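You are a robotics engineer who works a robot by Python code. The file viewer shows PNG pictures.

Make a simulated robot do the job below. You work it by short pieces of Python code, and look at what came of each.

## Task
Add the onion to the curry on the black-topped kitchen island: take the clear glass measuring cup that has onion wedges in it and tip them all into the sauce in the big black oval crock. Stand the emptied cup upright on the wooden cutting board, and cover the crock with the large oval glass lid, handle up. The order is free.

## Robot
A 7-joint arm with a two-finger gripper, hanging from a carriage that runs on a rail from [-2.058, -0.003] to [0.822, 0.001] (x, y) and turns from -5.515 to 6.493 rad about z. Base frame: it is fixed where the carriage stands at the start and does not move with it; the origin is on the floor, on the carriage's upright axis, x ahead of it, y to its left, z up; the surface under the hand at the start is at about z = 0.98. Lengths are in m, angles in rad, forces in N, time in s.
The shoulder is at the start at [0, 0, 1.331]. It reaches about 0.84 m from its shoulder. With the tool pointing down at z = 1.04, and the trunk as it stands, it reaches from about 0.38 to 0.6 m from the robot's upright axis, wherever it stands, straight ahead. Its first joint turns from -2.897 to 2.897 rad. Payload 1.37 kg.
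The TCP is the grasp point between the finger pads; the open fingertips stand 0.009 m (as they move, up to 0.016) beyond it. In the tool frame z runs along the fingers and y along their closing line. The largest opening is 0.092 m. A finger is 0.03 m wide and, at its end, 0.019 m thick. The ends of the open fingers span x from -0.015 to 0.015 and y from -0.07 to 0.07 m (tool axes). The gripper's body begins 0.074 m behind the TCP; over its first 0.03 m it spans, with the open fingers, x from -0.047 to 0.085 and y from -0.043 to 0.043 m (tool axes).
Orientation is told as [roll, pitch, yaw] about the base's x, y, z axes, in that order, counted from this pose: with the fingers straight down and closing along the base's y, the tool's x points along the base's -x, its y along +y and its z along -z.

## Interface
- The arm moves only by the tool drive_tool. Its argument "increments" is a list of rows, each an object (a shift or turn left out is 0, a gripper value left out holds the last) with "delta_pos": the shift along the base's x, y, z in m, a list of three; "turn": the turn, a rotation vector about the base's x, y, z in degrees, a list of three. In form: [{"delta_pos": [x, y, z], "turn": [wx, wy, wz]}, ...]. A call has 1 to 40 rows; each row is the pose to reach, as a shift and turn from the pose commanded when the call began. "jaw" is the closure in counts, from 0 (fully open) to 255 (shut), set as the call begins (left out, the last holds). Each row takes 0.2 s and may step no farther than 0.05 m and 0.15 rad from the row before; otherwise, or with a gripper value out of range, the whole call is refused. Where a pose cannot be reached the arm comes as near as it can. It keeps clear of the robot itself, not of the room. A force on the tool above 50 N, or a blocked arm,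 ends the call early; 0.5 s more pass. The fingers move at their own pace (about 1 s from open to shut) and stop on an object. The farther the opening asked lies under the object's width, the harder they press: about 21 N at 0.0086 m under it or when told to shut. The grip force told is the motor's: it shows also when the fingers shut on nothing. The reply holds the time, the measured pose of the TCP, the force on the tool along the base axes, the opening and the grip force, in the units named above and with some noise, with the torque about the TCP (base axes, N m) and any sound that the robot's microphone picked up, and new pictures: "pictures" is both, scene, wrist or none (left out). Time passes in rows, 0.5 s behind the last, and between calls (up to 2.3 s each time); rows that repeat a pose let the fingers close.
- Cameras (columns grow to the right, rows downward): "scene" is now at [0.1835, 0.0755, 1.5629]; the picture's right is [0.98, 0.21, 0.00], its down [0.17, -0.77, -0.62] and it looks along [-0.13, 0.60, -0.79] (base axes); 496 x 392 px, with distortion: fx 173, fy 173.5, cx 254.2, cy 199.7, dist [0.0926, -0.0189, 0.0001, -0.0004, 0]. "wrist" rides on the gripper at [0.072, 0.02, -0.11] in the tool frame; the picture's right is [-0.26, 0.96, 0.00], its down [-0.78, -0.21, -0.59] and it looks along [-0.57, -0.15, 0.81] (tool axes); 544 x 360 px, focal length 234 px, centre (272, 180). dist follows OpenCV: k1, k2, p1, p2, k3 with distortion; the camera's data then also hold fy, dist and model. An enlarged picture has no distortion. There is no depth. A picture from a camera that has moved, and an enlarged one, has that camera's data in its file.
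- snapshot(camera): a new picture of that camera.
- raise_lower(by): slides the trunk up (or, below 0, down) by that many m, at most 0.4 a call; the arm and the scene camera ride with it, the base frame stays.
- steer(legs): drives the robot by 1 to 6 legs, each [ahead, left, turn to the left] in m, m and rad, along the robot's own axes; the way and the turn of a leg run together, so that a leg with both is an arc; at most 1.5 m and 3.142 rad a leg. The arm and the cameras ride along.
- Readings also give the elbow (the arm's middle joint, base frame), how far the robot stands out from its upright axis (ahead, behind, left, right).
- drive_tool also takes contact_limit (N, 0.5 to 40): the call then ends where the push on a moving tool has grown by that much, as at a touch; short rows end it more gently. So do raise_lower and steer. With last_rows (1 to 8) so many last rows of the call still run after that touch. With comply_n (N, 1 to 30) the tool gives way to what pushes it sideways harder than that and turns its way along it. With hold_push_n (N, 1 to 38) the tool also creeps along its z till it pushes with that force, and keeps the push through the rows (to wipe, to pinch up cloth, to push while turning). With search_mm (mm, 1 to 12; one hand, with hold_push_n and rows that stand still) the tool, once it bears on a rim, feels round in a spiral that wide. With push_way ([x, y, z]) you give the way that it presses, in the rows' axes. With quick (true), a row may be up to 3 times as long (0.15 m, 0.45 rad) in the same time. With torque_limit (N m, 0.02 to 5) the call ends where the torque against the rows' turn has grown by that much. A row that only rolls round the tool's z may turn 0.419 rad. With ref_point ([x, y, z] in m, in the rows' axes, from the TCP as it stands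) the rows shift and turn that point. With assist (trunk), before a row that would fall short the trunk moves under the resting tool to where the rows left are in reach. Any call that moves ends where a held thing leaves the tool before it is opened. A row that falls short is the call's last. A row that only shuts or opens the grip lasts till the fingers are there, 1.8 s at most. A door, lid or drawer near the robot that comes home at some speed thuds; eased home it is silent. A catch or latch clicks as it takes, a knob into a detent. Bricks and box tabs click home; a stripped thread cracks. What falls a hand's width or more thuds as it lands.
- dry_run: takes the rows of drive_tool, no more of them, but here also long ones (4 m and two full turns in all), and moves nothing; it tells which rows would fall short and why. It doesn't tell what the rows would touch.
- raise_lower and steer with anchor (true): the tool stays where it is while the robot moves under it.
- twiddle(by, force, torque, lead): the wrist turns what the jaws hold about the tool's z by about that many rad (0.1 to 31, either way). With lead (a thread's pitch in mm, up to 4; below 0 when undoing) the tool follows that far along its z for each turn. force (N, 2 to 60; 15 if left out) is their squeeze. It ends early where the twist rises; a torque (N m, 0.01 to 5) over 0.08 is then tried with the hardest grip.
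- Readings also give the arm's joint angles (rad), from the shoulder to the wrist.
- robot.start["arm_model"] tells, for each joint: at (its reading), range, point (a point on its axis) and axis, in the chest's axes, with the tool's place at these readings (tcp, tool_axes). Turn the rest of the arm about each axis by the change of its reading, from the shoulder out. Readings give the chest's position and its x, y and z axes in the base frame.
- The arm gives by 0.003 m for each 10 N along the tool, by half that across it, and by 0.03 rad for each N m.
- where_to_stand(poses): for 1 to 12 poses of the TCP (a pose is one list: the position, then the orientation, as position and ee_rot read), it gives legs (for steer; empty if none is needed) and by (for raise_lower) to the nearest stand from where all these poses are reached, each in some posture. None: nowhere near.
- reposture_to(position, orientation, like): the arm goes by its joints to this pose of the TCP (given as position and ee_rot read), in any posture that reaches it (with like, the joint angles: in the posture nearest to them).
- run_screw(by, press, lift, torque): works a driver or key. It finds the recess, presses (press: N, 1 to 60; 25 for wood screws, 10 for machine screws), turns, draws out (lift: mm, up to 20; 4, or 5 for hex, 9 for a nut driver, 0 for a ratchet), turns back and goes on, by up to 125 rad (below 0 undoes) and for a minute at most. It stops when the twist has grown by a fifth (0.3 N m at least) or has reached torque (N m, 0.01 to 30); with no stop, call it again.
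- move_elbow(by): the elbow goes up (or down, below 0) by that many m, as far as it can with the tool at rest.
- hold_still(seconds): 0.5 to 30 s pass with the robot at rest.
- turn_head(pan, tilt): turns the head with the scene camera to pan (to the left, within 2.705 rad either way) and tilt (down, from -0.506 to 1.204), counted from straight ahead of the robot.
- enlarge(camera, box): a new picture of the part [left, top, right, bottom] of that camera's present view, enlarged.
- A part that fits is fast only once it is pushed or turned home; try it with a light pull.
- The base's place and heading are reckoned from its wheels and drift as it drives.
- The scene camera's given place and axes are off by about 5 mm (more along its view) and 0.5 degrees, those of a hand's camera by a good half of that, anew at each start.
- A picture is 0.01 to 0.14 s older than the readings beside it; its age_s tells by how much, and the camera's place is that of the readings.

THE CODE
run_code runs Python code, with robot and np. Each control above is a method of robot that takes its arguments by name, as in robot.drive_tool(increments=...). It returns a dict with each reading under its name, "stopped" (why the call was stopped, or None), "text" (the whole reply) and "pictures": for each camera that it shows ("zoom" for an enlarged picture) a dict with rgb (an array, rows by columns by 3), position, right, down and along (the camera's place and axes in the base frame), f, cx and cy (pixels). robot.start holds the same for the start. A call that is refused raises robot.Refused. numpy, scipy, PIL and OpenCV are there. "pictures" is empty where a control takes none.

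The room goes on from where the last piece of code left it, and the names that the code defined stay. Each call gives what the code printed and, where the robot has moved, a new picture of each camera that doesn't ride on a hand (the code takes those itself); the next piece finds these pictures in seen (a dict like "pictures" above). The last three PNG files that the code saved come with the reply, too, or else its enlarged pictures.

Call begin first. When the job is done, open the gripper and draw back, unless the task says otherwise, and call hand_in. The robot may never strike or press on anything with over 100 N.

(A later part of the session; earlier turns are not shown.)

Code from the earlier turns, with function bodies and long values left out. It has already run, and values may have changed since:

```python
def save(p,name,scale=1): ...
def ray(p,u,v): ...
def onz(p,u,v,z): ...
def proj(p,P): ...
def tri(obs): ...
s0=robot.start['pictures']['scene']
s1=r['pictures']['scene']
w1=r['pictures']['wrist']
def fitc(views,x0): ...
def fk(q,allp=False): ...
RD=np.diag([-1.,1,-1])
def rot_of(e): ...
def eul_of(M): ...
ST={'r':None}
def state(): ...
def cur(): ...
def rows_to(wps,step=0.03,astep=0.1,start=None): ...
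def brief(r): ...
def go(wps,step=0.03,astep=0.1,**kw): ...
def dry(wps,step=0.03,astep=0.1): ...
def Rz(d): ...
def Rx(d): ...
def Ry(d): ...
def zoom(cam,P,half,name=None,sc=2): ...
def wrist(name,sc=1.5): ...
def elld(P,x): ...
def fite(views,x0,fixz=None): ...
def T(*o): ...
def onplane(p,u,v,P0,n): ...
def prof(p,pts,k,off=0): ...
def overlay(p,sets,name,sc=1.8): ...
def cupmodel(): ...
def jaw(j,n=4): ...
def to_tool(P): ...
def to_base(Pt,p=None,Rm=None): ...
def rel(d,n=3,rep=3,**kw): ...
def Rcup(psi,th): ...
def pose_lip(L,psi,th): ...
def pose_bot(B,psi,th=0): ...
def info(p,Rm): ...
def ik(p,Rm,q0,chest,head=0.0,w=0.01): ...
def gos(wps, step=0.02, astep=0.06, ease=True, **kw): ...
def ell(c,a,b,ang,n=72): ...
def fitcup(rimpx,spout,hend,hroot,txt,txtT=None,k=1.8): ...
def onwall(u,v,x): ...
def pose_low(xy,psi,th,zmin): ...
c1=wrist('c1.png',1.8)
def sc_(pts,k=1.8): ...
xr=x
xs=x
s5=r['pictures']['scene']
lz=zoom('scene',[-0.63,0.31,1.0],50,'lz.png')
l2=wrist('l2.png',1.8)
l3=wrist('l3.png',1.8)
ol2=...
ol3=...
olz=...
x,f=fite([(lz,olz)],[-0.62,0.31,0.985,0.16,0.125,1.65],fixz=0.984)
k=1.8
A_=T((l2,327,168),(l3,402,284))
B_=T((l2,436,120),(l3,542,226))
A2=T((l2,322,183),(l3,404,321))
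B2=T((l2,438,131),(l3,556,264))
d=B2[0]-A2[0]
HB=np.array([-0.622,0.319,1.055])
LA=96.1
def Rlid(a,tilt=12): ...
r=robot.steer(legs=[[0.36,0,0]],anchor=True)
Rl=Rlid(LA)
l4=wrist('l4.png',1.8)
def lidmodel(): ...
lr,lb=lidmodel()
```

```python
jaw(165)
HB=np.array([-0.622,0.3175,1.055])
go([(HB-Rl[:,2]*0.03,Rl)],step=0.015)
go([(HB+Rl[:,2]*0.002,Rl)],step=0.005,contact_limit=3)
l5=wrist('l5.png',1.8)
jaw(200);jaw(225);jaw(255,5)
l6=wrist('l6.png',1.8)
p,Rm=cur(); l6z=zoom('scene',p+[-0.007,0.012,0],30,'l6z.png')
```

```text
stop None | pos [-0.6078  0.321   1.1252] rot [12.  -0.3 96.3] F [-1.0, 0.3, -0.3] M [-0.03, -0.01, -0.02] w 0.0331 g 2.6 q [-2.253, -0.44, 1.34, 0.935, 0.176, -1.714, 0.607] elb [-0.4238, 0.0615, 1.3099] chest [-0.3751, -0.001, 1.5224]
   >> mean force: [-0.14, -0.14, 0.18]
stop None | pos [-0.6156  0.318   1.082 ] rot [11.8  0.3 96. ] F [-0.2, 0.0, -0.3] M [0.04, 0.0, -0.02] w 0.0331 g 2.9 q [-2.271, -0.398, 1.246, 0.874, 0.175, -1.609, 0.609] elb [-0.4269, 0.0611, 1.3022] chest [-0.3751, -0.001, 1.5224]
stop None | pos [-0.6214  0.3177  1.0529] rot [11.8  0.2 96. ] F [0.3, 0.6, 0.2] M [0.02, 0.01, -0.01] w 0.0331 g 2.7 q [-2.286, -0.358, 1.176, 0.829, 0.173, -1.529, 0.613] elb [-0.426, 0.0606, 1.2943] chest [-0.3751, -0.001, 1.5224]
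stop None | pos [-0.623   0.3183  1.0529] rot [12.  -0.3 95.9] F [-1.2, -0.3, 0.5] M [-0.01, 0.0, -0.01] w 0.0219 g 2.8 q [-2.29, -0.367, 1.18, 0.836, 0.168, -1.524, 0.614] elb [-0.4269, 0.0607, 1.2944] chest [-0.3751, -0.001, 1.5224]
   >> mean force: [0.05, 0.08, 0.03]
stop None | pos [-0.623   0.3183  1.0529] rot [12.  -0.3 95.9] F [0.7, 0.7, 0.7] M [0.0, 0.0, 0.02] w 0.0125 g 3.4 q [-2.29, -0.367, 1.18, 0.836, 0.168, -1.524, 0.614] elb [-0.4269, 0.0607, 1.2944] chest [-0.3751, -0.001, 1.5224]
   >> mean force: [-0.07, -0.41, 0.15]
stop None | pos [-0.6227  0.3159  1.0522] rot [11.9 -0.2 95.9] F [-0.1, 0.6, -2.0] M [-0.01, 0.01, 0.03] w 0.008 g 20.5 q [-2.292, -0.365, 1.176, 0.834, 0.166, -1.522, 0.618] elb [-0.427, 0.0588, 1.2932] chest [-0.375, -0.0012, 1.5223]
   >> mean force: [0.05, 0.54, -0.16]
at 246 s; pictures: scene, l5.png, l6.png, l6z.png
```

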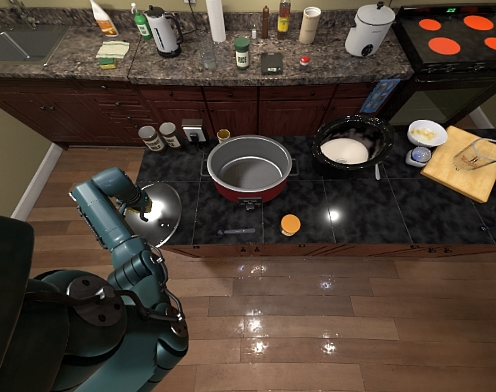

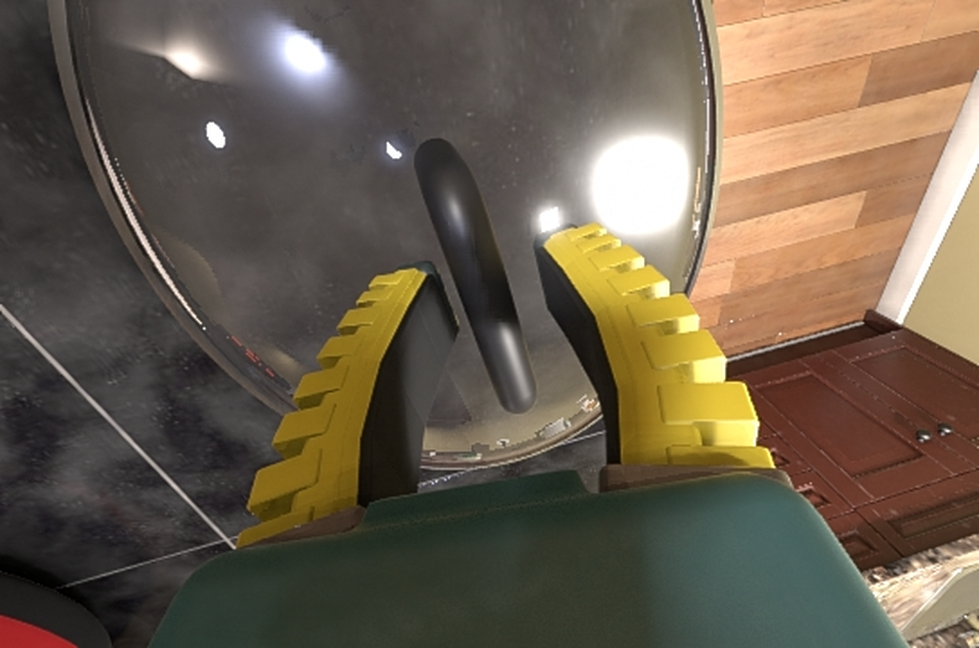

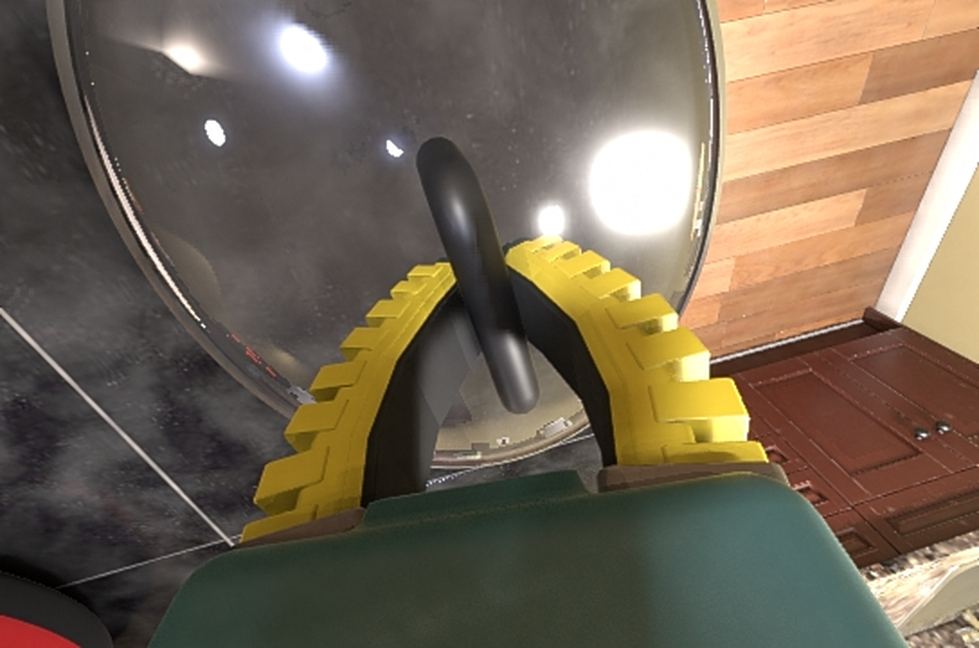

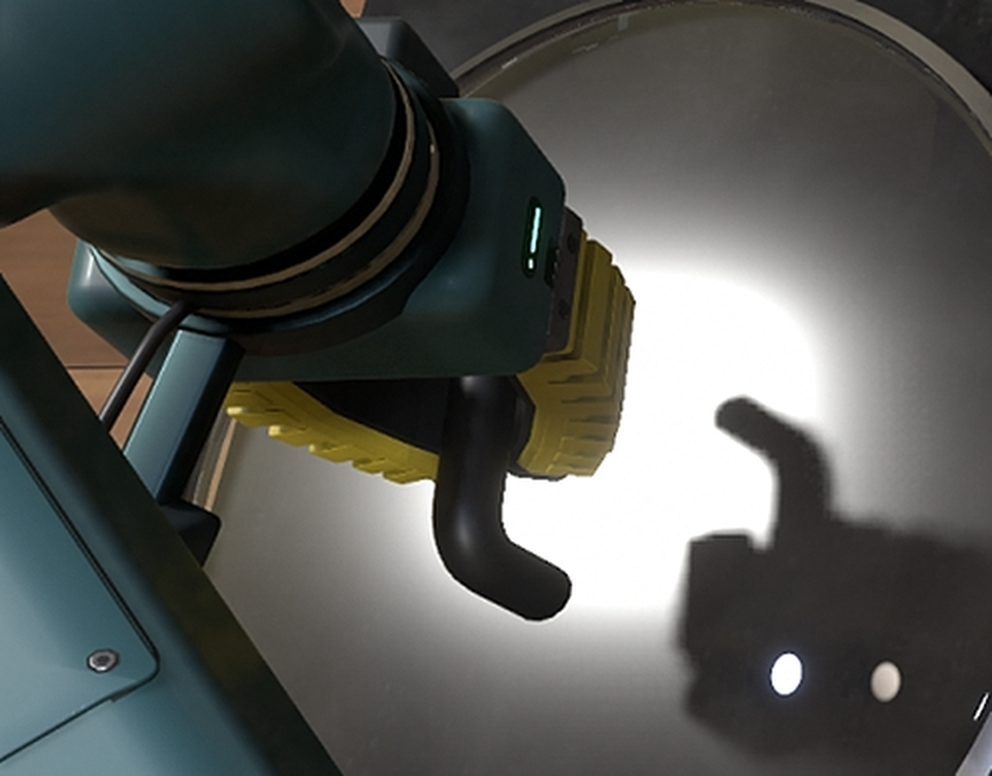

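```python
pl0,Rl0=cur()
for i in range(3): rel([0,0,0.003],n=2,rep=4)
rel([0,0,0.008],n=4,rep=6)
l7=wrist('l7.png',1.8)
bl=(l6['rgb'].astype(float)*0.5+l7['rgb'].astype(float)*0.5); save({'rgb':bl},'bl.png',1.8)
```

```text
stop None | pos [-0.6217  0.3168  1.0548] rot [12.  -0.3 95.9] F [0.3, -1.2, -8.3] M [-0.01, 0.02, 0.0] w 0.008 g 20.1 q [-2.29, -0.368, 1.183, 0.84, 0.168, -1.531, 0.616] elb [-0.4238, 0.0641, 1.2956] chest [-0.375, -0.0012, 1.5223]
   >> mean force: [0.14, 0.15, -8.06]
stop None | pos [-0.6216  0.3175  1.0604] rot [12.  -0.3 95.9] F [-0.1, 0.6, -8.0] M [-0.03, 0.01, 0.03] w 0.008 g 20.3 q [-2.29, -0.372, 1.194, 0.846, 0.168, -1.543, 0.618] elb [-0.4282, 0.0611, 1.2958] chest [-0.375, -0.0012, 1.5223]
   >> mean force: [-0.12, -0.02, -7.85]
stop None | pos [-0.623   0.3163  1.0628] rot [12.  -0.2 95.9] F [0.6, -0.1, -7.7] M [-0.01, 0.03, 0.0] w 0.008 g 20.2 q [-2.292, -0.374, 1.197, 0.85, 0.168, -1.548, 0.621] elb [-0.4264, 0.0575, 1.296] chest [-0.375, -0.0012, 1.5223]
   >> mean force: [-0.13, 0.07, -7.77]
stop None | pos [-0.6221  0.3167  1.0721] rot [12.  -0.2 95.9] F [-0.2, -0.1, -8.3] M [-0.04, 0.0, -0.03] w 0.008 g 20.6 q [-2.29, -0.384, 1.216, 0.864, 0.168, -1.573, 0.623] elb [-0.4314, 0.0599, 1.2948] chest [-0.375, -0.0012, 1.5223]
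   >> mean force: [-0.08, -0.3, -8.05]
at 253 s; pictures: scene, l7.png, bl.png
```

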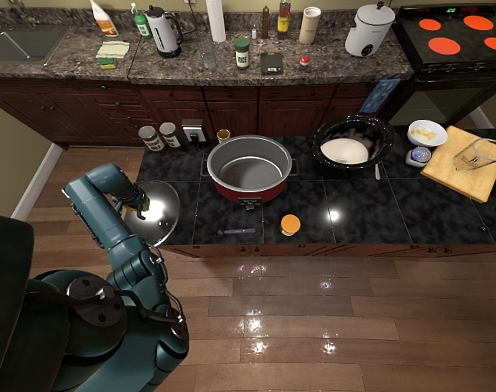

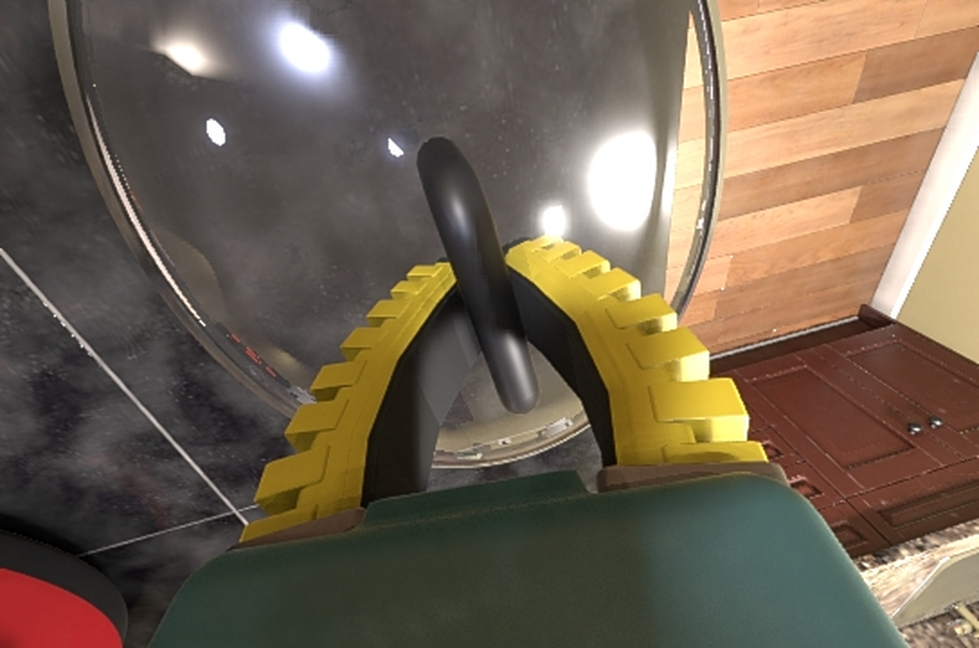

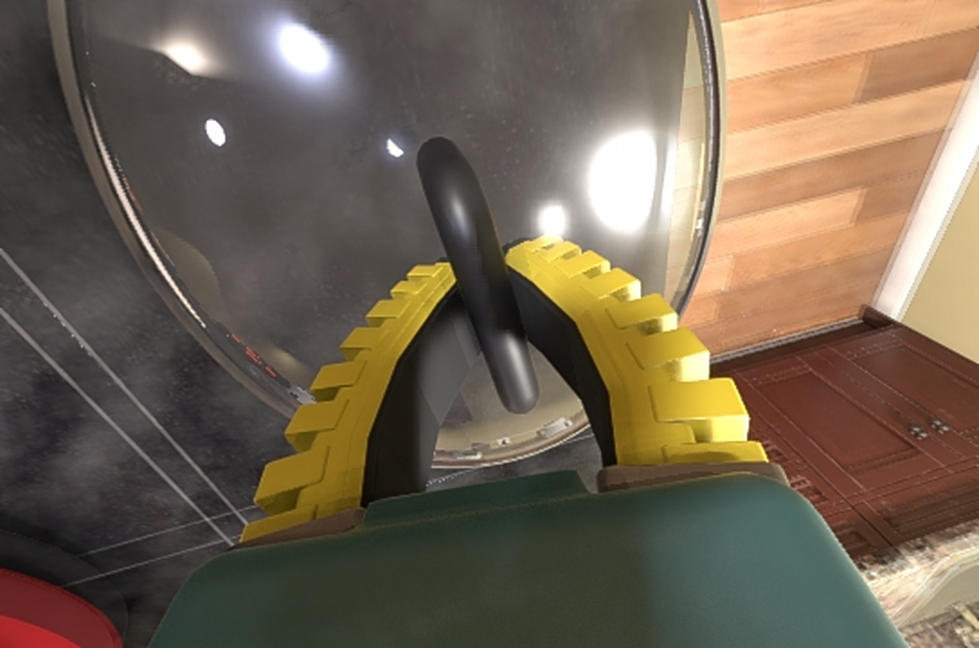

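```python
r=gos([([-0.622,0.33,1.15],Rl),([-0.61,0.44,1.29],Rl)],step=0.012)
if r: r=gos([([-0.55,0.49,1.29],Rlid(25.5))],step=0.012,astep=0.05)
l8=wrist('l8.png',1.8)
```

```text
stop None | pos [-0.6093  0.4401  1.289 ] rot [12.   0.2 96. ] F [-0.4, 0.9, -7.4] M [-0.02, 0.01, 0.01] w 0.008 g 20.8 q [-2.094, 0.276, 1.255, 0.494, 0.208, -1.936, 0.501] elb [-0.4735, 0.1694, 1.423] chest [-0.3741, 0.0, 1.5433]
stop None | pos [-0.5504  0.4906  1.2888] rot [12.2  0.1 25.6] F [0.7, -0.4, -8.7] M [0.02, 0.0, 0.01] w 0.008 g 20.4 q [-2.032, 0.223, 1.318, 0.449, 0.0, -1.778, 1.583] elb [-0.4555, 0.1709, 1.423] chest [-0.3741, -0.0001, 1.5433]
at 265 s; pictures: scene, l8.png
```

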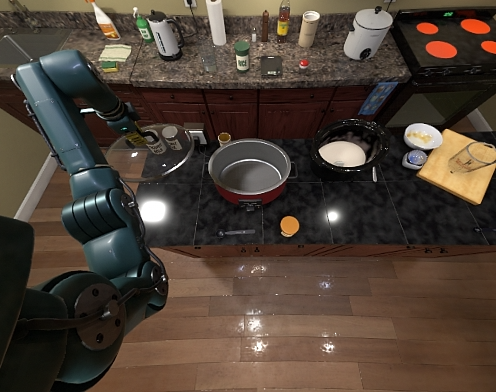

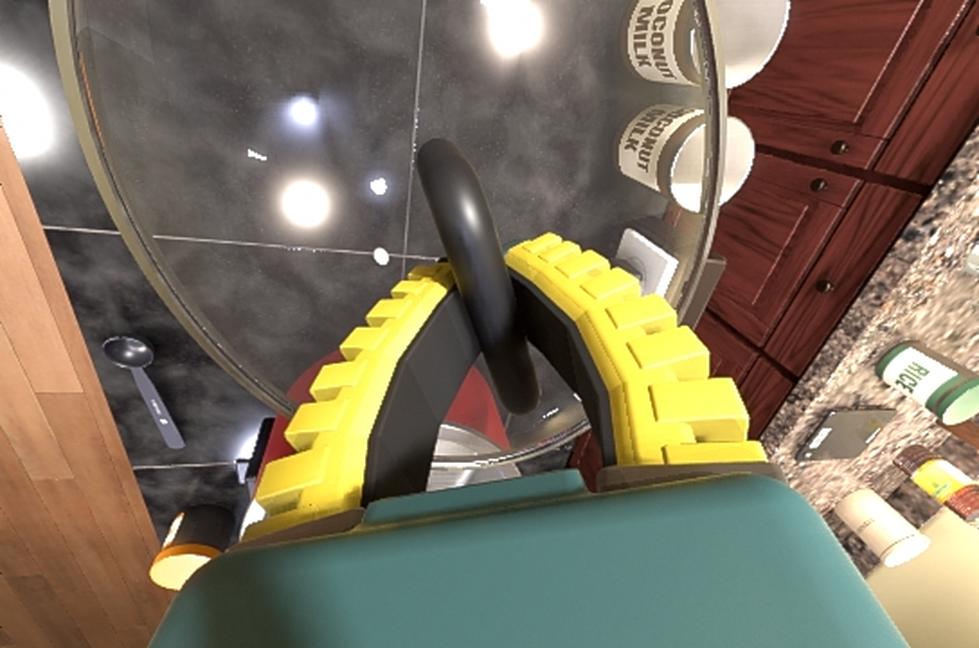

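```python
r=robot.steer(legs=[[0.65,0,0]],contact_limit=6);ST['r']=r;brief(r);print(r['robot x, y, heading'])
r=robot.hold_still(seconds=1);ST['r']=r;brief(r)
l9=wrist('l9.png',1.8)
overlay(l9,[(ell(xr[:3],xr[3],xr[4],np.radians(25.5)),'lime'),(ell(xs[:3],xs[3],xs[4],xs[5]),'red')],'l9.png')
```

```text
stop None | pos [0.1016 0.4938 1.291 ] rot [12.1  0.1 24.9] F [0.3, 0.1, -7.8] M [-0.02, 0.04, 0.02] w 0.008 g 20.5 q [-2.032, 0.225, 1.316, 0.449, 0.0, -1.777, 1.583] elb [0.1873, 0.1728, 1.4225] chest [0.2699, 0.0002, 1.5434]
[0.2742, -0.0014, -0.014]
stop None | pos [0.1016 0.4938 1.2909] rot [12.1  0.1 24.9] F [0.0, 0.6, -7.5] M [0.03, 0.04, 0.01] w 0.008 g 21.0 q [-2.032, 0.225, 1.314, 0.449, 0.0, -1.777, 1.583] elb [0.1873, 0.1728, 1.4225] chest [0.2699, 0.0002, 1.5434]
   >> mean force: [0.31, 0.28, -7.94]
at 279 s; pictures: scene, l9.png
```

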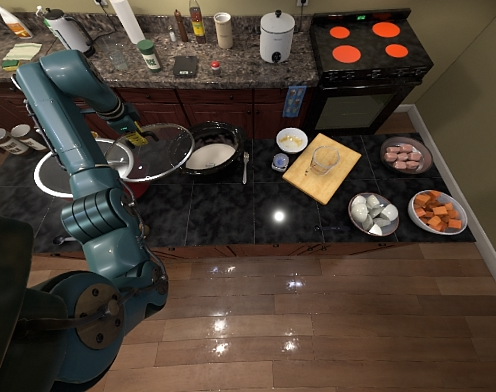

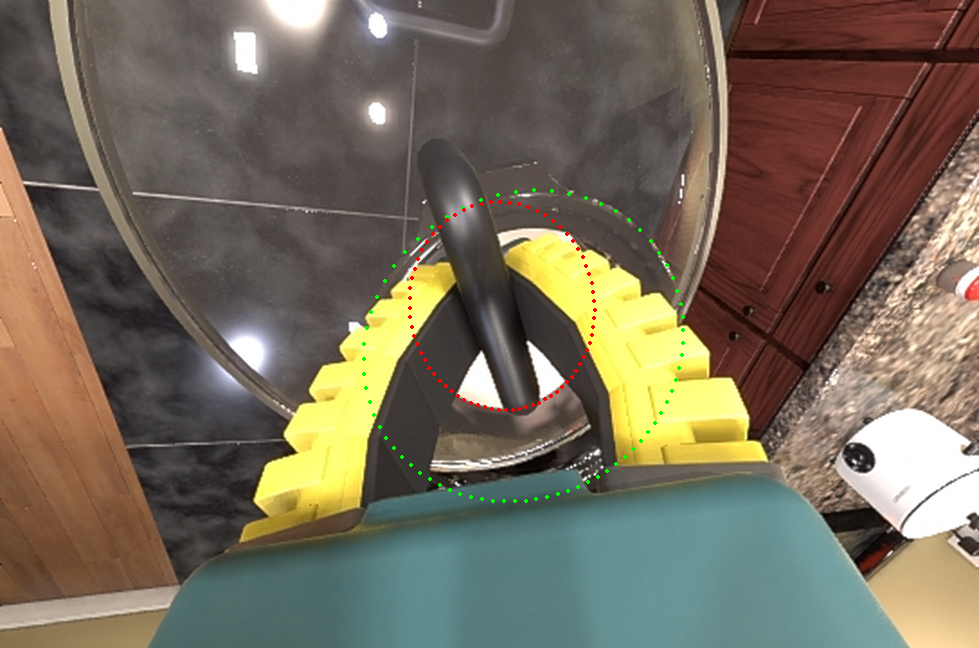

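```python
print(onz(l9,405/1.8,218/1.8,0.98),onz(l9,24/1.8,183/1.8,0.98),onz(l9,128/1.8,446/1.8,0.98))
print('ref',onz(w1,551/1.5,128/1.5,0.98),onz(w1,247/1.5,209/1.5,0.98),onz(c1,1/1.8,219/1.8,0.98),onz(c1,153/1.8,478/1.8,0.98))
# lid in tool frame
HB=np.array([-0.622,0.3175,1.055]); lr,lb=lidmodel()
lrT=(lr-pl0)@Rl0; lbT=(lb-pl0)@Rl0; lcT=(np.array([HB[0],HB[1],0.98])-pl0)@Rl0
def pose_lid(c,a):
    Rm=Rz(a-LA)@Rl0; return np.array(c)-Rm@lcT,Rm
w=pose_lid([0.271,0.600,1.165],25.5);print(w[0])
dry([pose_lid([0.271,0.6,1.215],25.5),w,pose_lid([0.271,0.6,1.10],25.5)])
gos([pose_lid([0.25,0.59,1.215],25.5),w],step=0.012)
la=wrist('la.png',1.8)
overlay(la,[(ell(xr[:3],xr[3],xr[4],np.radians(25.5)),'lime'),(ell(xs[:3],xs[3],xs[4],xs[5]),'red'),(to_base(lrT),'cyan'),(to_base(lbT),'cyan')],'la.png')
lb_=zoom('scene',[0.265,0.61,1.14],52,'lb.png')
```

```text
[0.175  0.4834 0.98  ] [0.1751 0.1779 0.98  ] [0.4808 0.179  0.98  ]
ref [0.1745 0.4854 0.98  ] [0.1743 0.1806 0.98  ] [0.171  0.1819 0.98  ] [0.4804 0.1805 0.98  ]
[0.2693 0.6001 1.2372]
every row is in reach
stop None | pos [0.2685 0.6001 1.2372] rot [11.8 -0.2 25.1] F [-0.6, 0.2, -8.8] M [-0.01, 0.01, -0.02] w 0.008 g 20.1 q [-1.66, 0.73, 0.775, 0.244, 0.07, -1.557, 1.215] elb [0.2503, 0.2599, 1.4432] chest [0.2705, 0.0003, 1.5339]
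at 284 s; pictures: scene, la.png, lb.png
```

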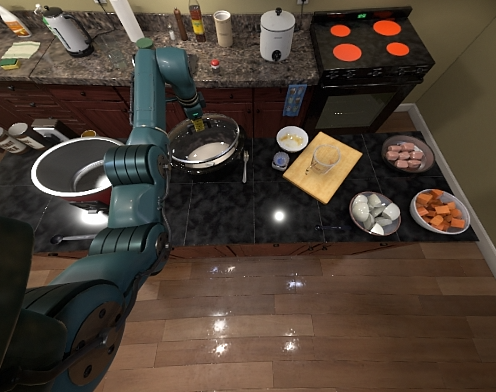

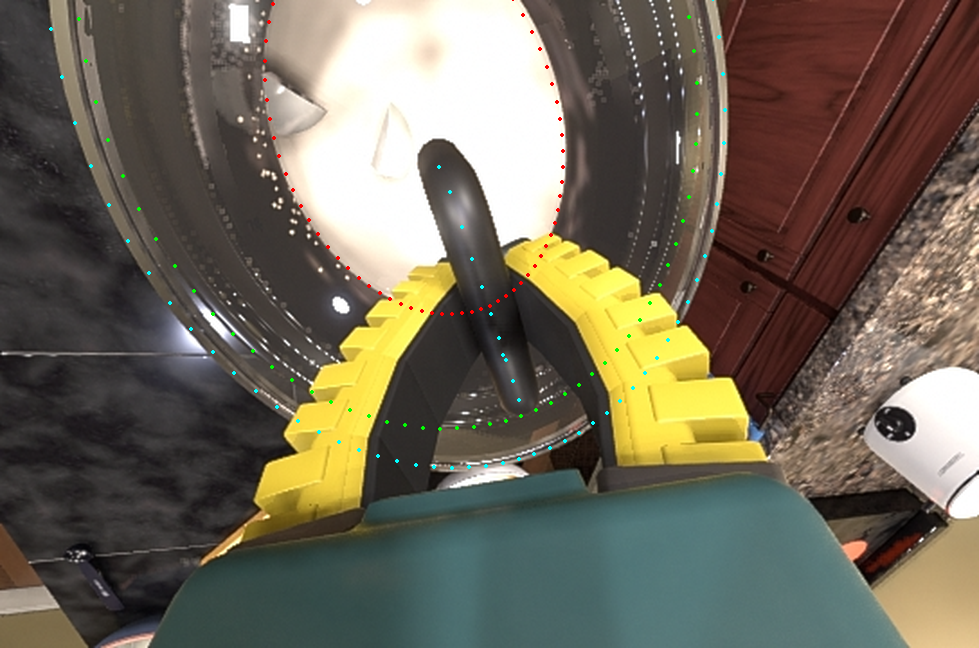

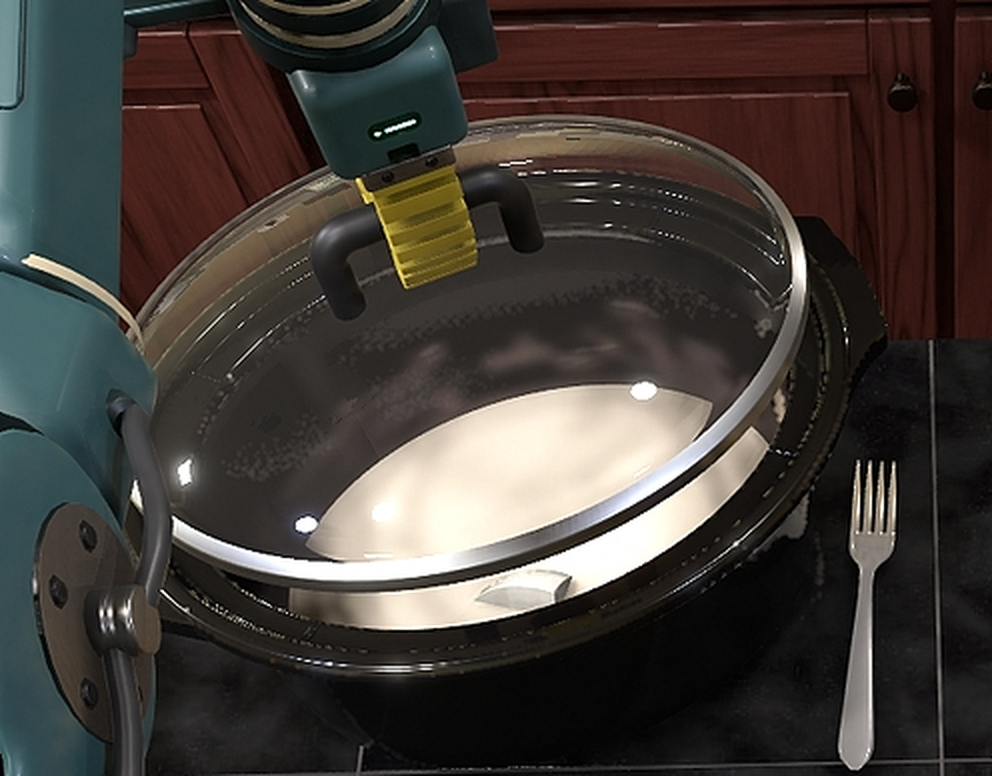

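```python
gos([pose_lid([0.271,0.597,1.138],25.5)],step=0.006)
la=wrist('la.png',1.8)
lb_=zoom('scene',[0.265,0.61,1.13],52,'lb.png')
print(to_base(lcT))
```

```text
stop None | pos [0.2707 0.5984 1.2124] rot [11.7 -0.1 25.6] F [1.1, 0.4, -7.4] M [0.0, 0.03, -0.01] w 0.008 g 19.9 q [-1.66, 0.702, 0.759, 0.258, 0.072, -1.527, 1.204] elb [0.25, 0.2571, 1.4267] chest [0.2702, -0.0002, 1.5285]
[0.2723 0.5981 1.1402]
at 287 s; pictures: scene, la.png, lb.png
```

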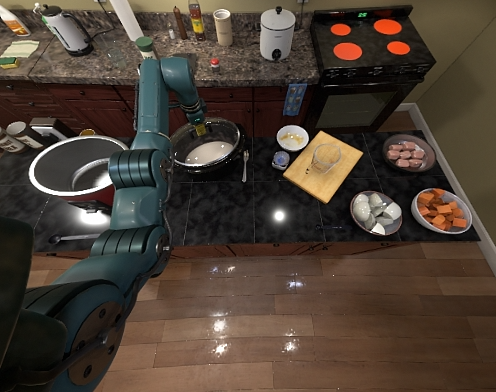

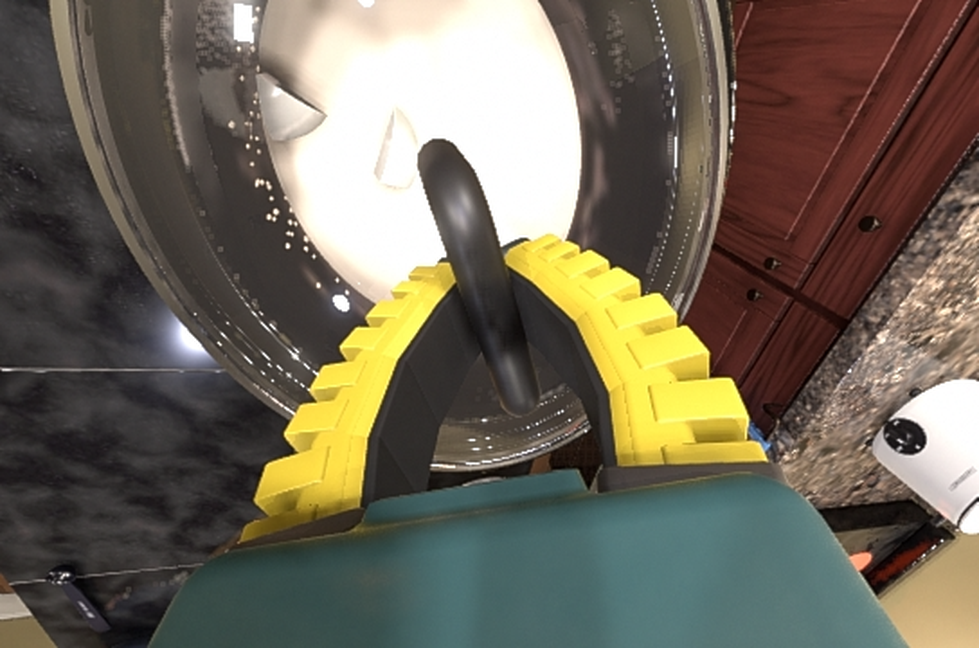

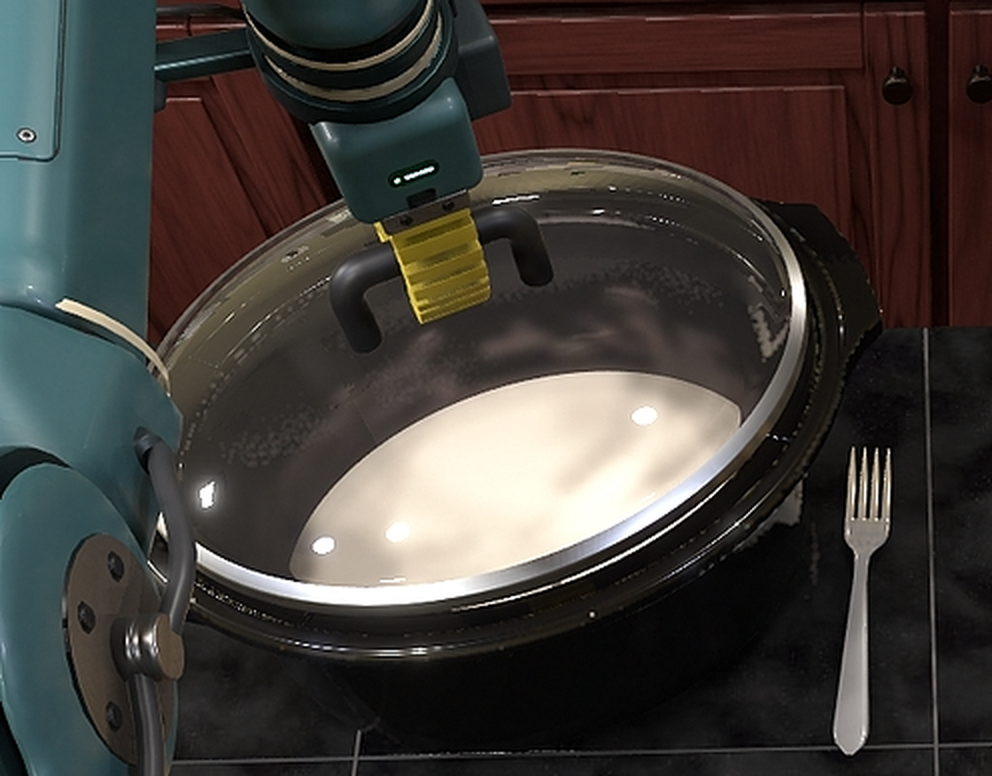

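```python
r=go([pose_lid([0.271,0.5975,1.102],25.5)],step=0.0015,contact_limit=3.5)
r=robot.hold_still(seconds=1);ST['r']=r;brief(r);print(to_base(lcT))
la=wrist('la.png',1.8)
lb_=zoom('scene',[0.265,0.61,1.13],52,'lb.png')
```

```text
stop stopped in row 14: the force on the tool changed by as much as was asked; the commanded pose now lies on the row's line, as far along as the tool got | pos [0.2696 0.599  1.1949] rot [12.  -0.2 25.5] F [0.3, 3.3, -6.2] M [0.03, -0.03, 0.01] w 0.008 g 19.9 q [-1.66, 0.698, 0.742, 0.271, 0.072, -1.517, 1.204] elb [0.2495, 0.2609, 1.4152] chest [0.2705, 0.0006, 1.5177]
stop None | pos [0.2695 0.5986 1.1954] rot [12.  -0.3 25.5] F [2.1, 2.8, -6.5] M [-0.02, 0.02, 0.01] w 0.008 g 19.6 q [-1.662, 0.695, 0.747, 0.272, 0.07, -1.518, 1.206] elb [0.2509, 0.2555, 1.4125] chest [0.2706, 0.0006, 1.5177]
   >> mean force: [1.44, 2.84, -6.35]
[0.2713 0.5987 1.1232]
at 291 s; pictures: scene, la.png, lb.png
```

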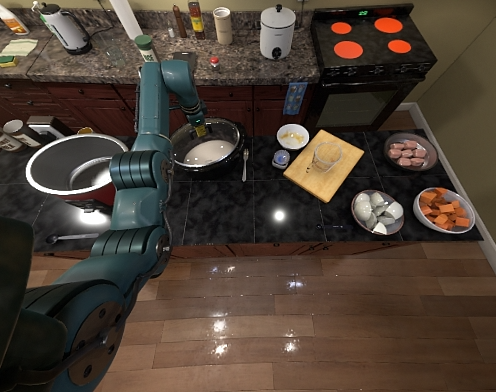

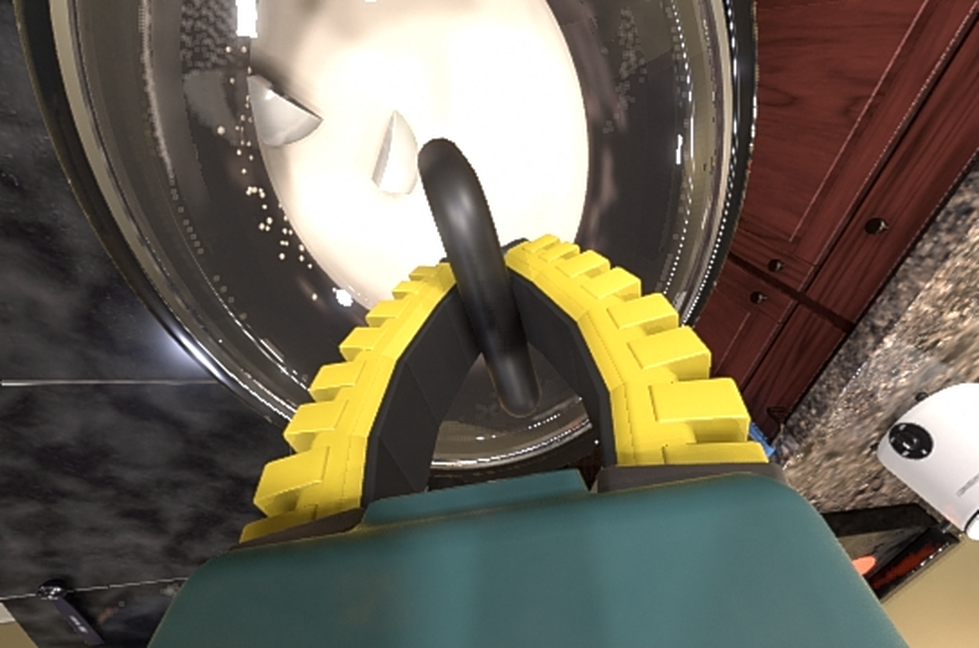

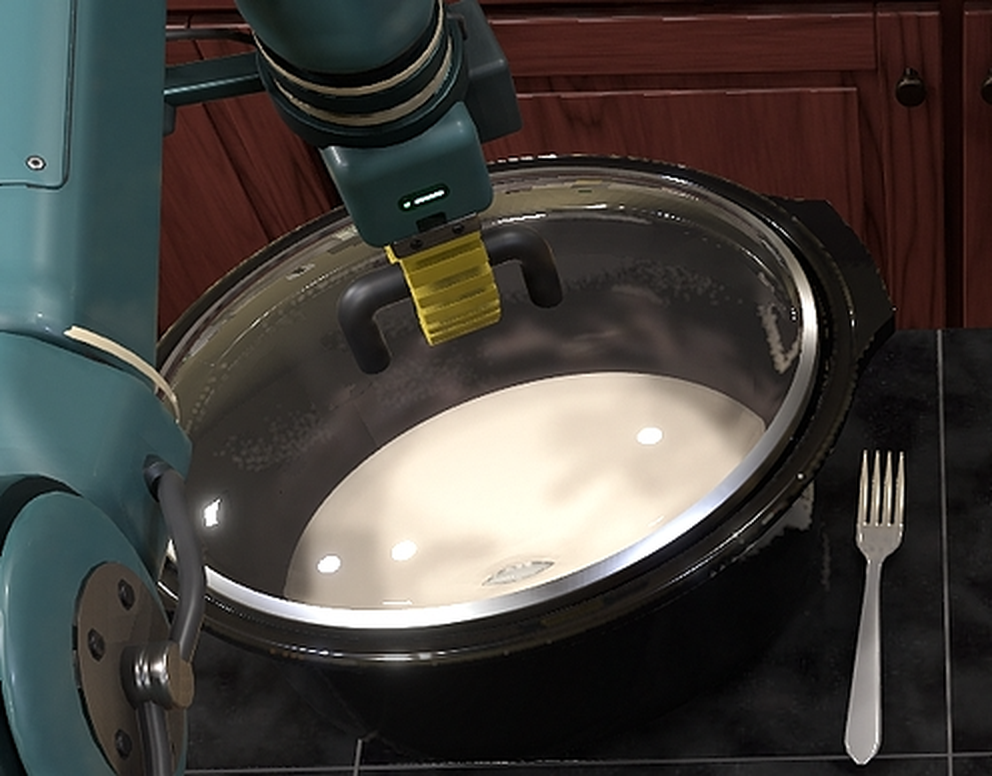

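```python
import re
def meanf(r): return np.array(eval([l for l in r['text'].split('\n') if 'mean force' in l][0].split(':')[1]))
f=meanf(ST['r'])
for i in range(10):
    d=np.r_[np.clip(f[:2]*0.0004,-0.0012,0.0012),-0.0012]
    r=rel(d,n=1,rep=5); f=meanf(r); print('   lid at',to_base(lcT))
    if f[2]>-0.5: break
la=wrist('la.png',1.8)
lb_=zoom('scene',[0.265,0.61,1.13],52,'lb.png')
```

```text
stop None | pos [0.2701 0.5988 1.1947] rot [11.9 -0.2 25.5] F [0.3, 2.8, -6.2] M [-0.03, 0.04, 0.02] w 0.008 g 20.2 q [-1.66, 0.705, 0.733, 0.269, 0.073, -1.511, 1.204] elb [0.2515, 0.2592, 1.4134] chest [0.2705, 0.0006, 1.5177]
   >> mean force: [0.44, 3.16, -6.07]
   lid at [0.2717 0.5987 1.1225]
stop None | pos [0.27   0.5998 1.1943] rot [11.9 -0.2 25.5] F [1.1, 2.0, -6.0] M [-0.02, 0.08, 0.0] w 0.008 g 19.7 q [-1.66, 0.712, 0.724, 0.265, 0.073, -1.51, 1.204] elb [0.2495, 0.2617, 1.4129] chest [0.2705, 0.0006, 1.5177]
   >> mean force: [0.49, 2.35, -6.16]
   lid at [0.2716 0.5997 1.1221]
stop None | pos [0.2695 0.5997 1.1926] rot [11.8 -0.3 25.6] F [0.9, 1.2, -8.2] M [0.01, -0.01, 0.01] w 0.0076 g 19.6 q [-1.66, 0.717, 0.716, 0.264, 0.072, -1.503, 1.203] elb [0.2495, 0.2617, 1.4129] chest [0.2705, 0.0004, 1.5177]
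   >> mean force: [0.5, 0.67, -7.58]
   lid at [0.2713 0.5995 1.1204]
stop None | pos [0.2689 0.601  1.1914] rot [11.8 -0.2 25.6] F [0.5, -0.4, -8.7] M [-0.01, 0.01, -0.03] w 0.0076 g 20.1 q [-1.66, 0.723, 0.709, 0.262, 0.072, -1.499, 1.203] elb [0.2524, 0.2626, 1.4125] chest [0.2704, 0.0003, 1.5177]
   >> mean force: [-0.07, 0.0, -8.07]
   lid at [0.2706 0.6008 1.1192]
stop None | pos [0.2693 0.6006 1.1891] rot [11.8 -0.3 25.6] F [0.4, 0.9, -7.3] M [-0.03, -0.01, -0.01] w 0.0076 g 20.1 q [-1.66, 0.721, 0.709, 0.262, 0.072, -1.497, 1.201] elb [0.2524, 0.2626, 1.4125] chest [0.2704, 0.0004, 1.5177]
   >> mean force: [0.41, 0.36, -7.73]
   lid at [0.2711 0.6004 1.1169]
stop None | pos [0.2689 0.6005 1.1893] rot [11.8 -0.1 25.5] F [0.3, -1.3, -7.1] M [0.02, 0.03, -0.01] w 0.0076 g 19.4 q [-1.66, 0.726, 0.71, 0.269, 0.072, -1.511, 1.203] elb [0.2509, 0.2632, 1.4065] chest [0.2713, 0.0009, 1.5101]
   >> mean force: [0.04, -0.75, -6.43]
   lid at [0.2705 0.6002 1.1171]
stop None | pos [0.2711 0.6027 1.1871] rot [11.8 -0.1 25.5] F [0.3, 1.8, -6.7] M [0.02, 0.03, -0.01] w 0.0065 g 18.6 q [-1.658, 0.724, 0.707, 0.269, 0.072, -1.508, 1.203] elb [0.2509, 0.2632, 1.4065] chest [0.2713, 0.0011, 1.5101]
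   >> mean force: [-0.47, 1.7, -6.42]
   lid at [0.2727 0.6024 1.1149]
stop None | pos [0.2697 0.6019 1.1863] rot [11.8 -0.1 25.5] F [0.4, 1.4, -6.5] M [-0.03, 0.05, -0.01] w 0.0032 g 17.1 q [-1.658, 0.726, 0.703, 0.269, 0.073, -1.504, 1.203] elb [0.2517, 0.2611, 1.405] chest [0.2713, 0.001, 1.5101]
   >> mean force: [0.04, 1.84, -6.88]
   lid at [0.2713 0.6016 1.1141]
stop None | pos [0.2692 0.6019 1.1852] rot [11.8 -0.1 25.5] F [-0.1, -0.9, -6.4] M [-0.03, 0.05, -0.02] w 0.0032 g 16.6 q [-1.658, 0.731, 0.696, 0.267, 0.073, -1.501, 1.201] elb [0.252, 0.2646, 1.4068] chest [0.2713, 0.0009, 1.5101]
   >> mean force: [0.15, -0.16, -6.27]
   lid at [0.2708 0.6016 1.113 ]
stop None | pos [0.2698 0.6021 1.1842] rot [11.8 -0.1 25.5] F [0.0, -0.4, -3.4] M [0.0, 0.0, 0.01] w 0.0025 g 16.3 q [-1.658, 0.735, 0.691, 0.265, 0.072, -1.497, 1.201] elb [0.252, 0.2646, 1.4068] chest [0.2713, 0.001, 1.5101]
   >> mean force: [-0.23, -0.6, -4.04]
   lid at [0.2714 0.6018 1.112 ]
at 304 s; pictures: scene, la.png, lb.png
```

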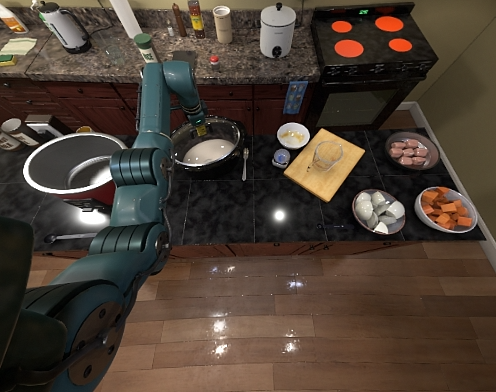

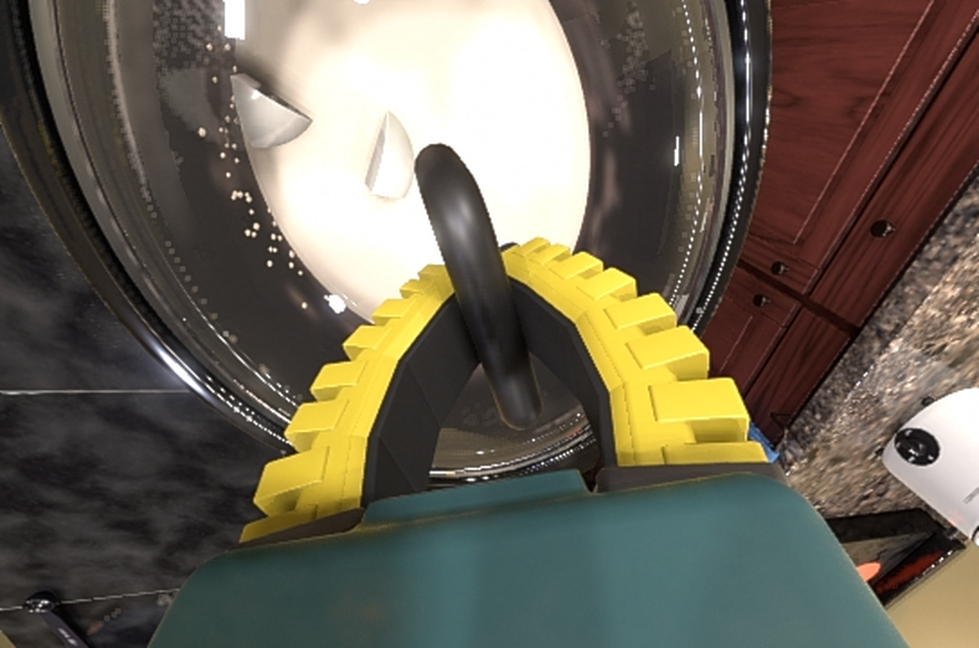

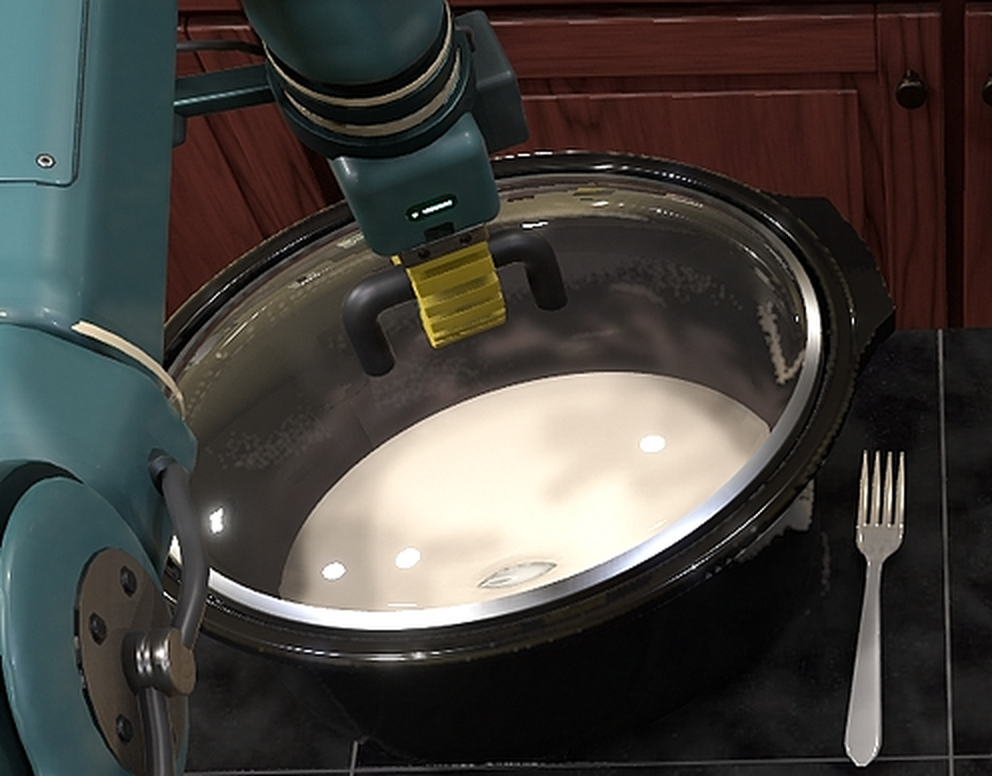

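```python
jaw(235,4);jaw(210,4)
rel([0,0,0.003],n=1,rep=2)
jaw(165,5)
p,Rm=cur()
go([(p-Rm[:,2]*0.05,Rm)],step=0.006,contact_limit=3)
gos([([0.29,0.56,1.33],Rz(25.5)@Rx(14)@Ry(12)@RD)],jaw=0)
f1=wrist('f1.png',1.8)
```

```text
stop None | pos [0.2697 0.6022 1.1843] rot [11.9 -0.1 25.5] F [-0.5, -0.1, 0.6] M [-0.01, 0.0, -0.01] w 0.0079 g 3.4 q [-1.658, 0.731, 0.695, 0.267, 0.073, -1.497, 1.201] elb [0.2519, 0.2585, 1.404] chest [0.2713, 0.0012, 1.5101]
   >> mean force: [-0.07, 0.03, -1.14]
stop None | pos [0.2702 0.6009 1.1841] rot [11.9 -0.1 25.5] F [-0.2, 1.2, -0.2] M [-0.03, 0.01, -0.02] w 0.0177 g 3.3 q [-1.658, 0.723, 0.703, 0.271, 0.073, -1.501, 1.201] elb [0.2532, 0.2589, 1.4037] chest [0.2713, 0.0012, 1.5101]
   >> mean force: [0.04, -0.14, 0.21]
stop None | pos [0.2696 0.6022 1.1856] rot [11.9 -0.1 25.5] F [0.7, 0.3, 0.6] M [0.0, 0.03, -0.03] w 0.0177 g 3.2 q [-1.658, 0.726, 0.702, 0.271, 0.073, -1.503, 1.201] elb [0.2517, 0.263, 1.406] chest [0.2713, 0.0011, 1.5101]
   >> mean force: [-0.14, 0.09, -0.11]
stop None | pos [0.2695 0.6023 1.1857] rot [11.9 -0.1 25.5] F [0.1, 0.0, -0.6] M [0.03, 0.02, 0.02] w 0.0338 g 2.8 q [-1.658, 0.726, 0.702, 0.271, 0.073, -1.503, 1.201] elb [0.2517, 0.263, 1.406] chest [0.2713, 0.0012, 1.5101]
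   >> mean force: [0.16, -0.09, 0.01]
stop None | pos [0.2739 0.5907 1.2354] rot [11.9 -0.2 25.5] F [-0.1, -0.2, 0.4] M [0.01, 0.01, 0.02] w 0.0338 g 2.4 q [-1.653, 0.681, 0.843, 0.309, 0.073, -1.637, 1.204] elb [0.2534, 0.2551, 1.4204] chest [0.2713, 0.0012, 1.5101]
stop None | pos [0.2894 0.5613 1.3277] rot [14.5 11.3 28.1] F [-0.4, 0.7, -0.5] M [0.02, 0.01, -0.01] w 0.0916 g 0.0 q [-1.536, 0.737, 0.998, 0.316, 0.312, -1.913, 1.182] elb [0.2836, 0.2546, 1.4541] chest [0.2713, 0.0012, 1.5101]
at 314 s; pictures: scene, f1.png
```

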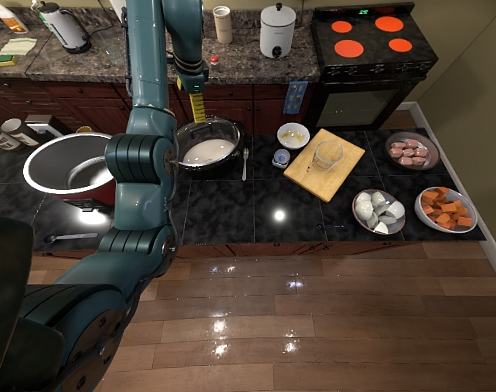

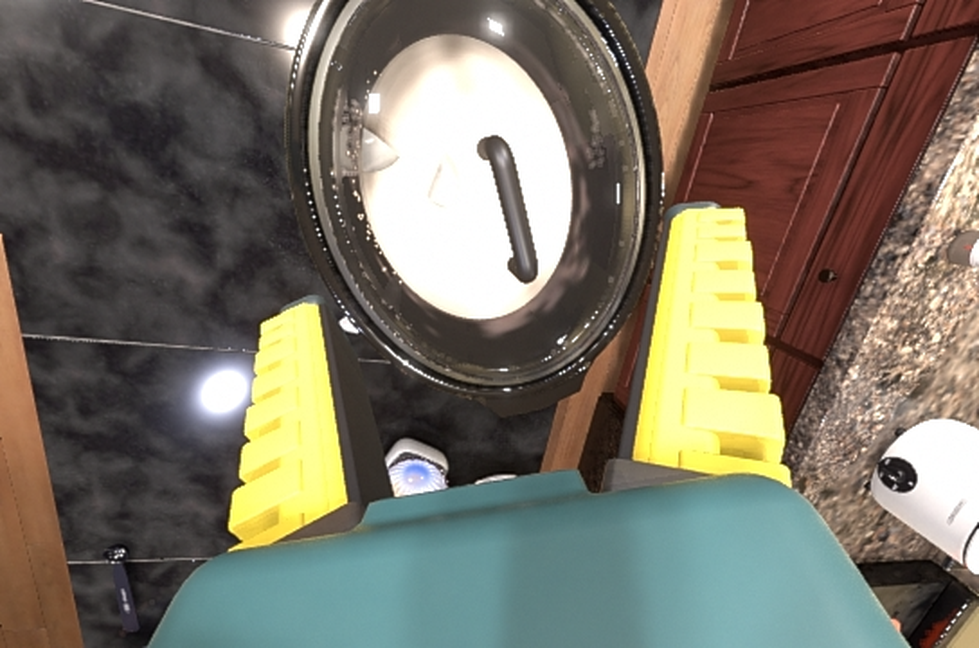

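```python
gos([([0.30,0.44,1.30],Rz(20)@Rx(35)@Rz(70)@RD),([0.33,0.39,1.19],Rz(20)@Rx(35)@Rz(70)@RD)],astep=0.08)
f2=wrist('f2.png',1.8)
gos([([0.40,0.36,1.27],Rx(15)@Rz(60)@RD),([0.58,0.33,1.27],Rz(-40)@Rx(12)@Rz(40)@RD)],astep=0.08)
f3=zoom('scene',[0.265,0.61,1.10],56,'f3.png')
r=robot.snapshot(camera='scene');save(r['pictures']['scene'],'f4.png',2)
```

```text
stop None | pos [0.3303 0.3902 1.1915] rot [ 13.3 -32.2  86.1] F [0.4, 0.4, 0.0] M [0.01, 0.02, -0.01] w 0.0916 g 0.0 q [-1.419, -0.855, 1.463, 1.417, 0.286, -1.489, -0.112] elb [0.2701, -0.0001, 1.2928] chest [0.2707, 0.0017, 1.5049]
stop None | pos [0.5797 0.3299 1.2697] rot [ 9.4 -8.2 -0.2] F [-1.2, -0.1, 0.1] M [0.02, 0.0, -0.02] w 0.0916 g 0.1 q [-0.976, -0.126, 1.501, 0.789, -0.024, -1.953, 0.942] elb [0.3516, 0.1161, 1.3515] chest [0.2707, 0.0018, 1.5049]
at 325 s; pictures: scene, f2.png, f3.png, f4.png
```

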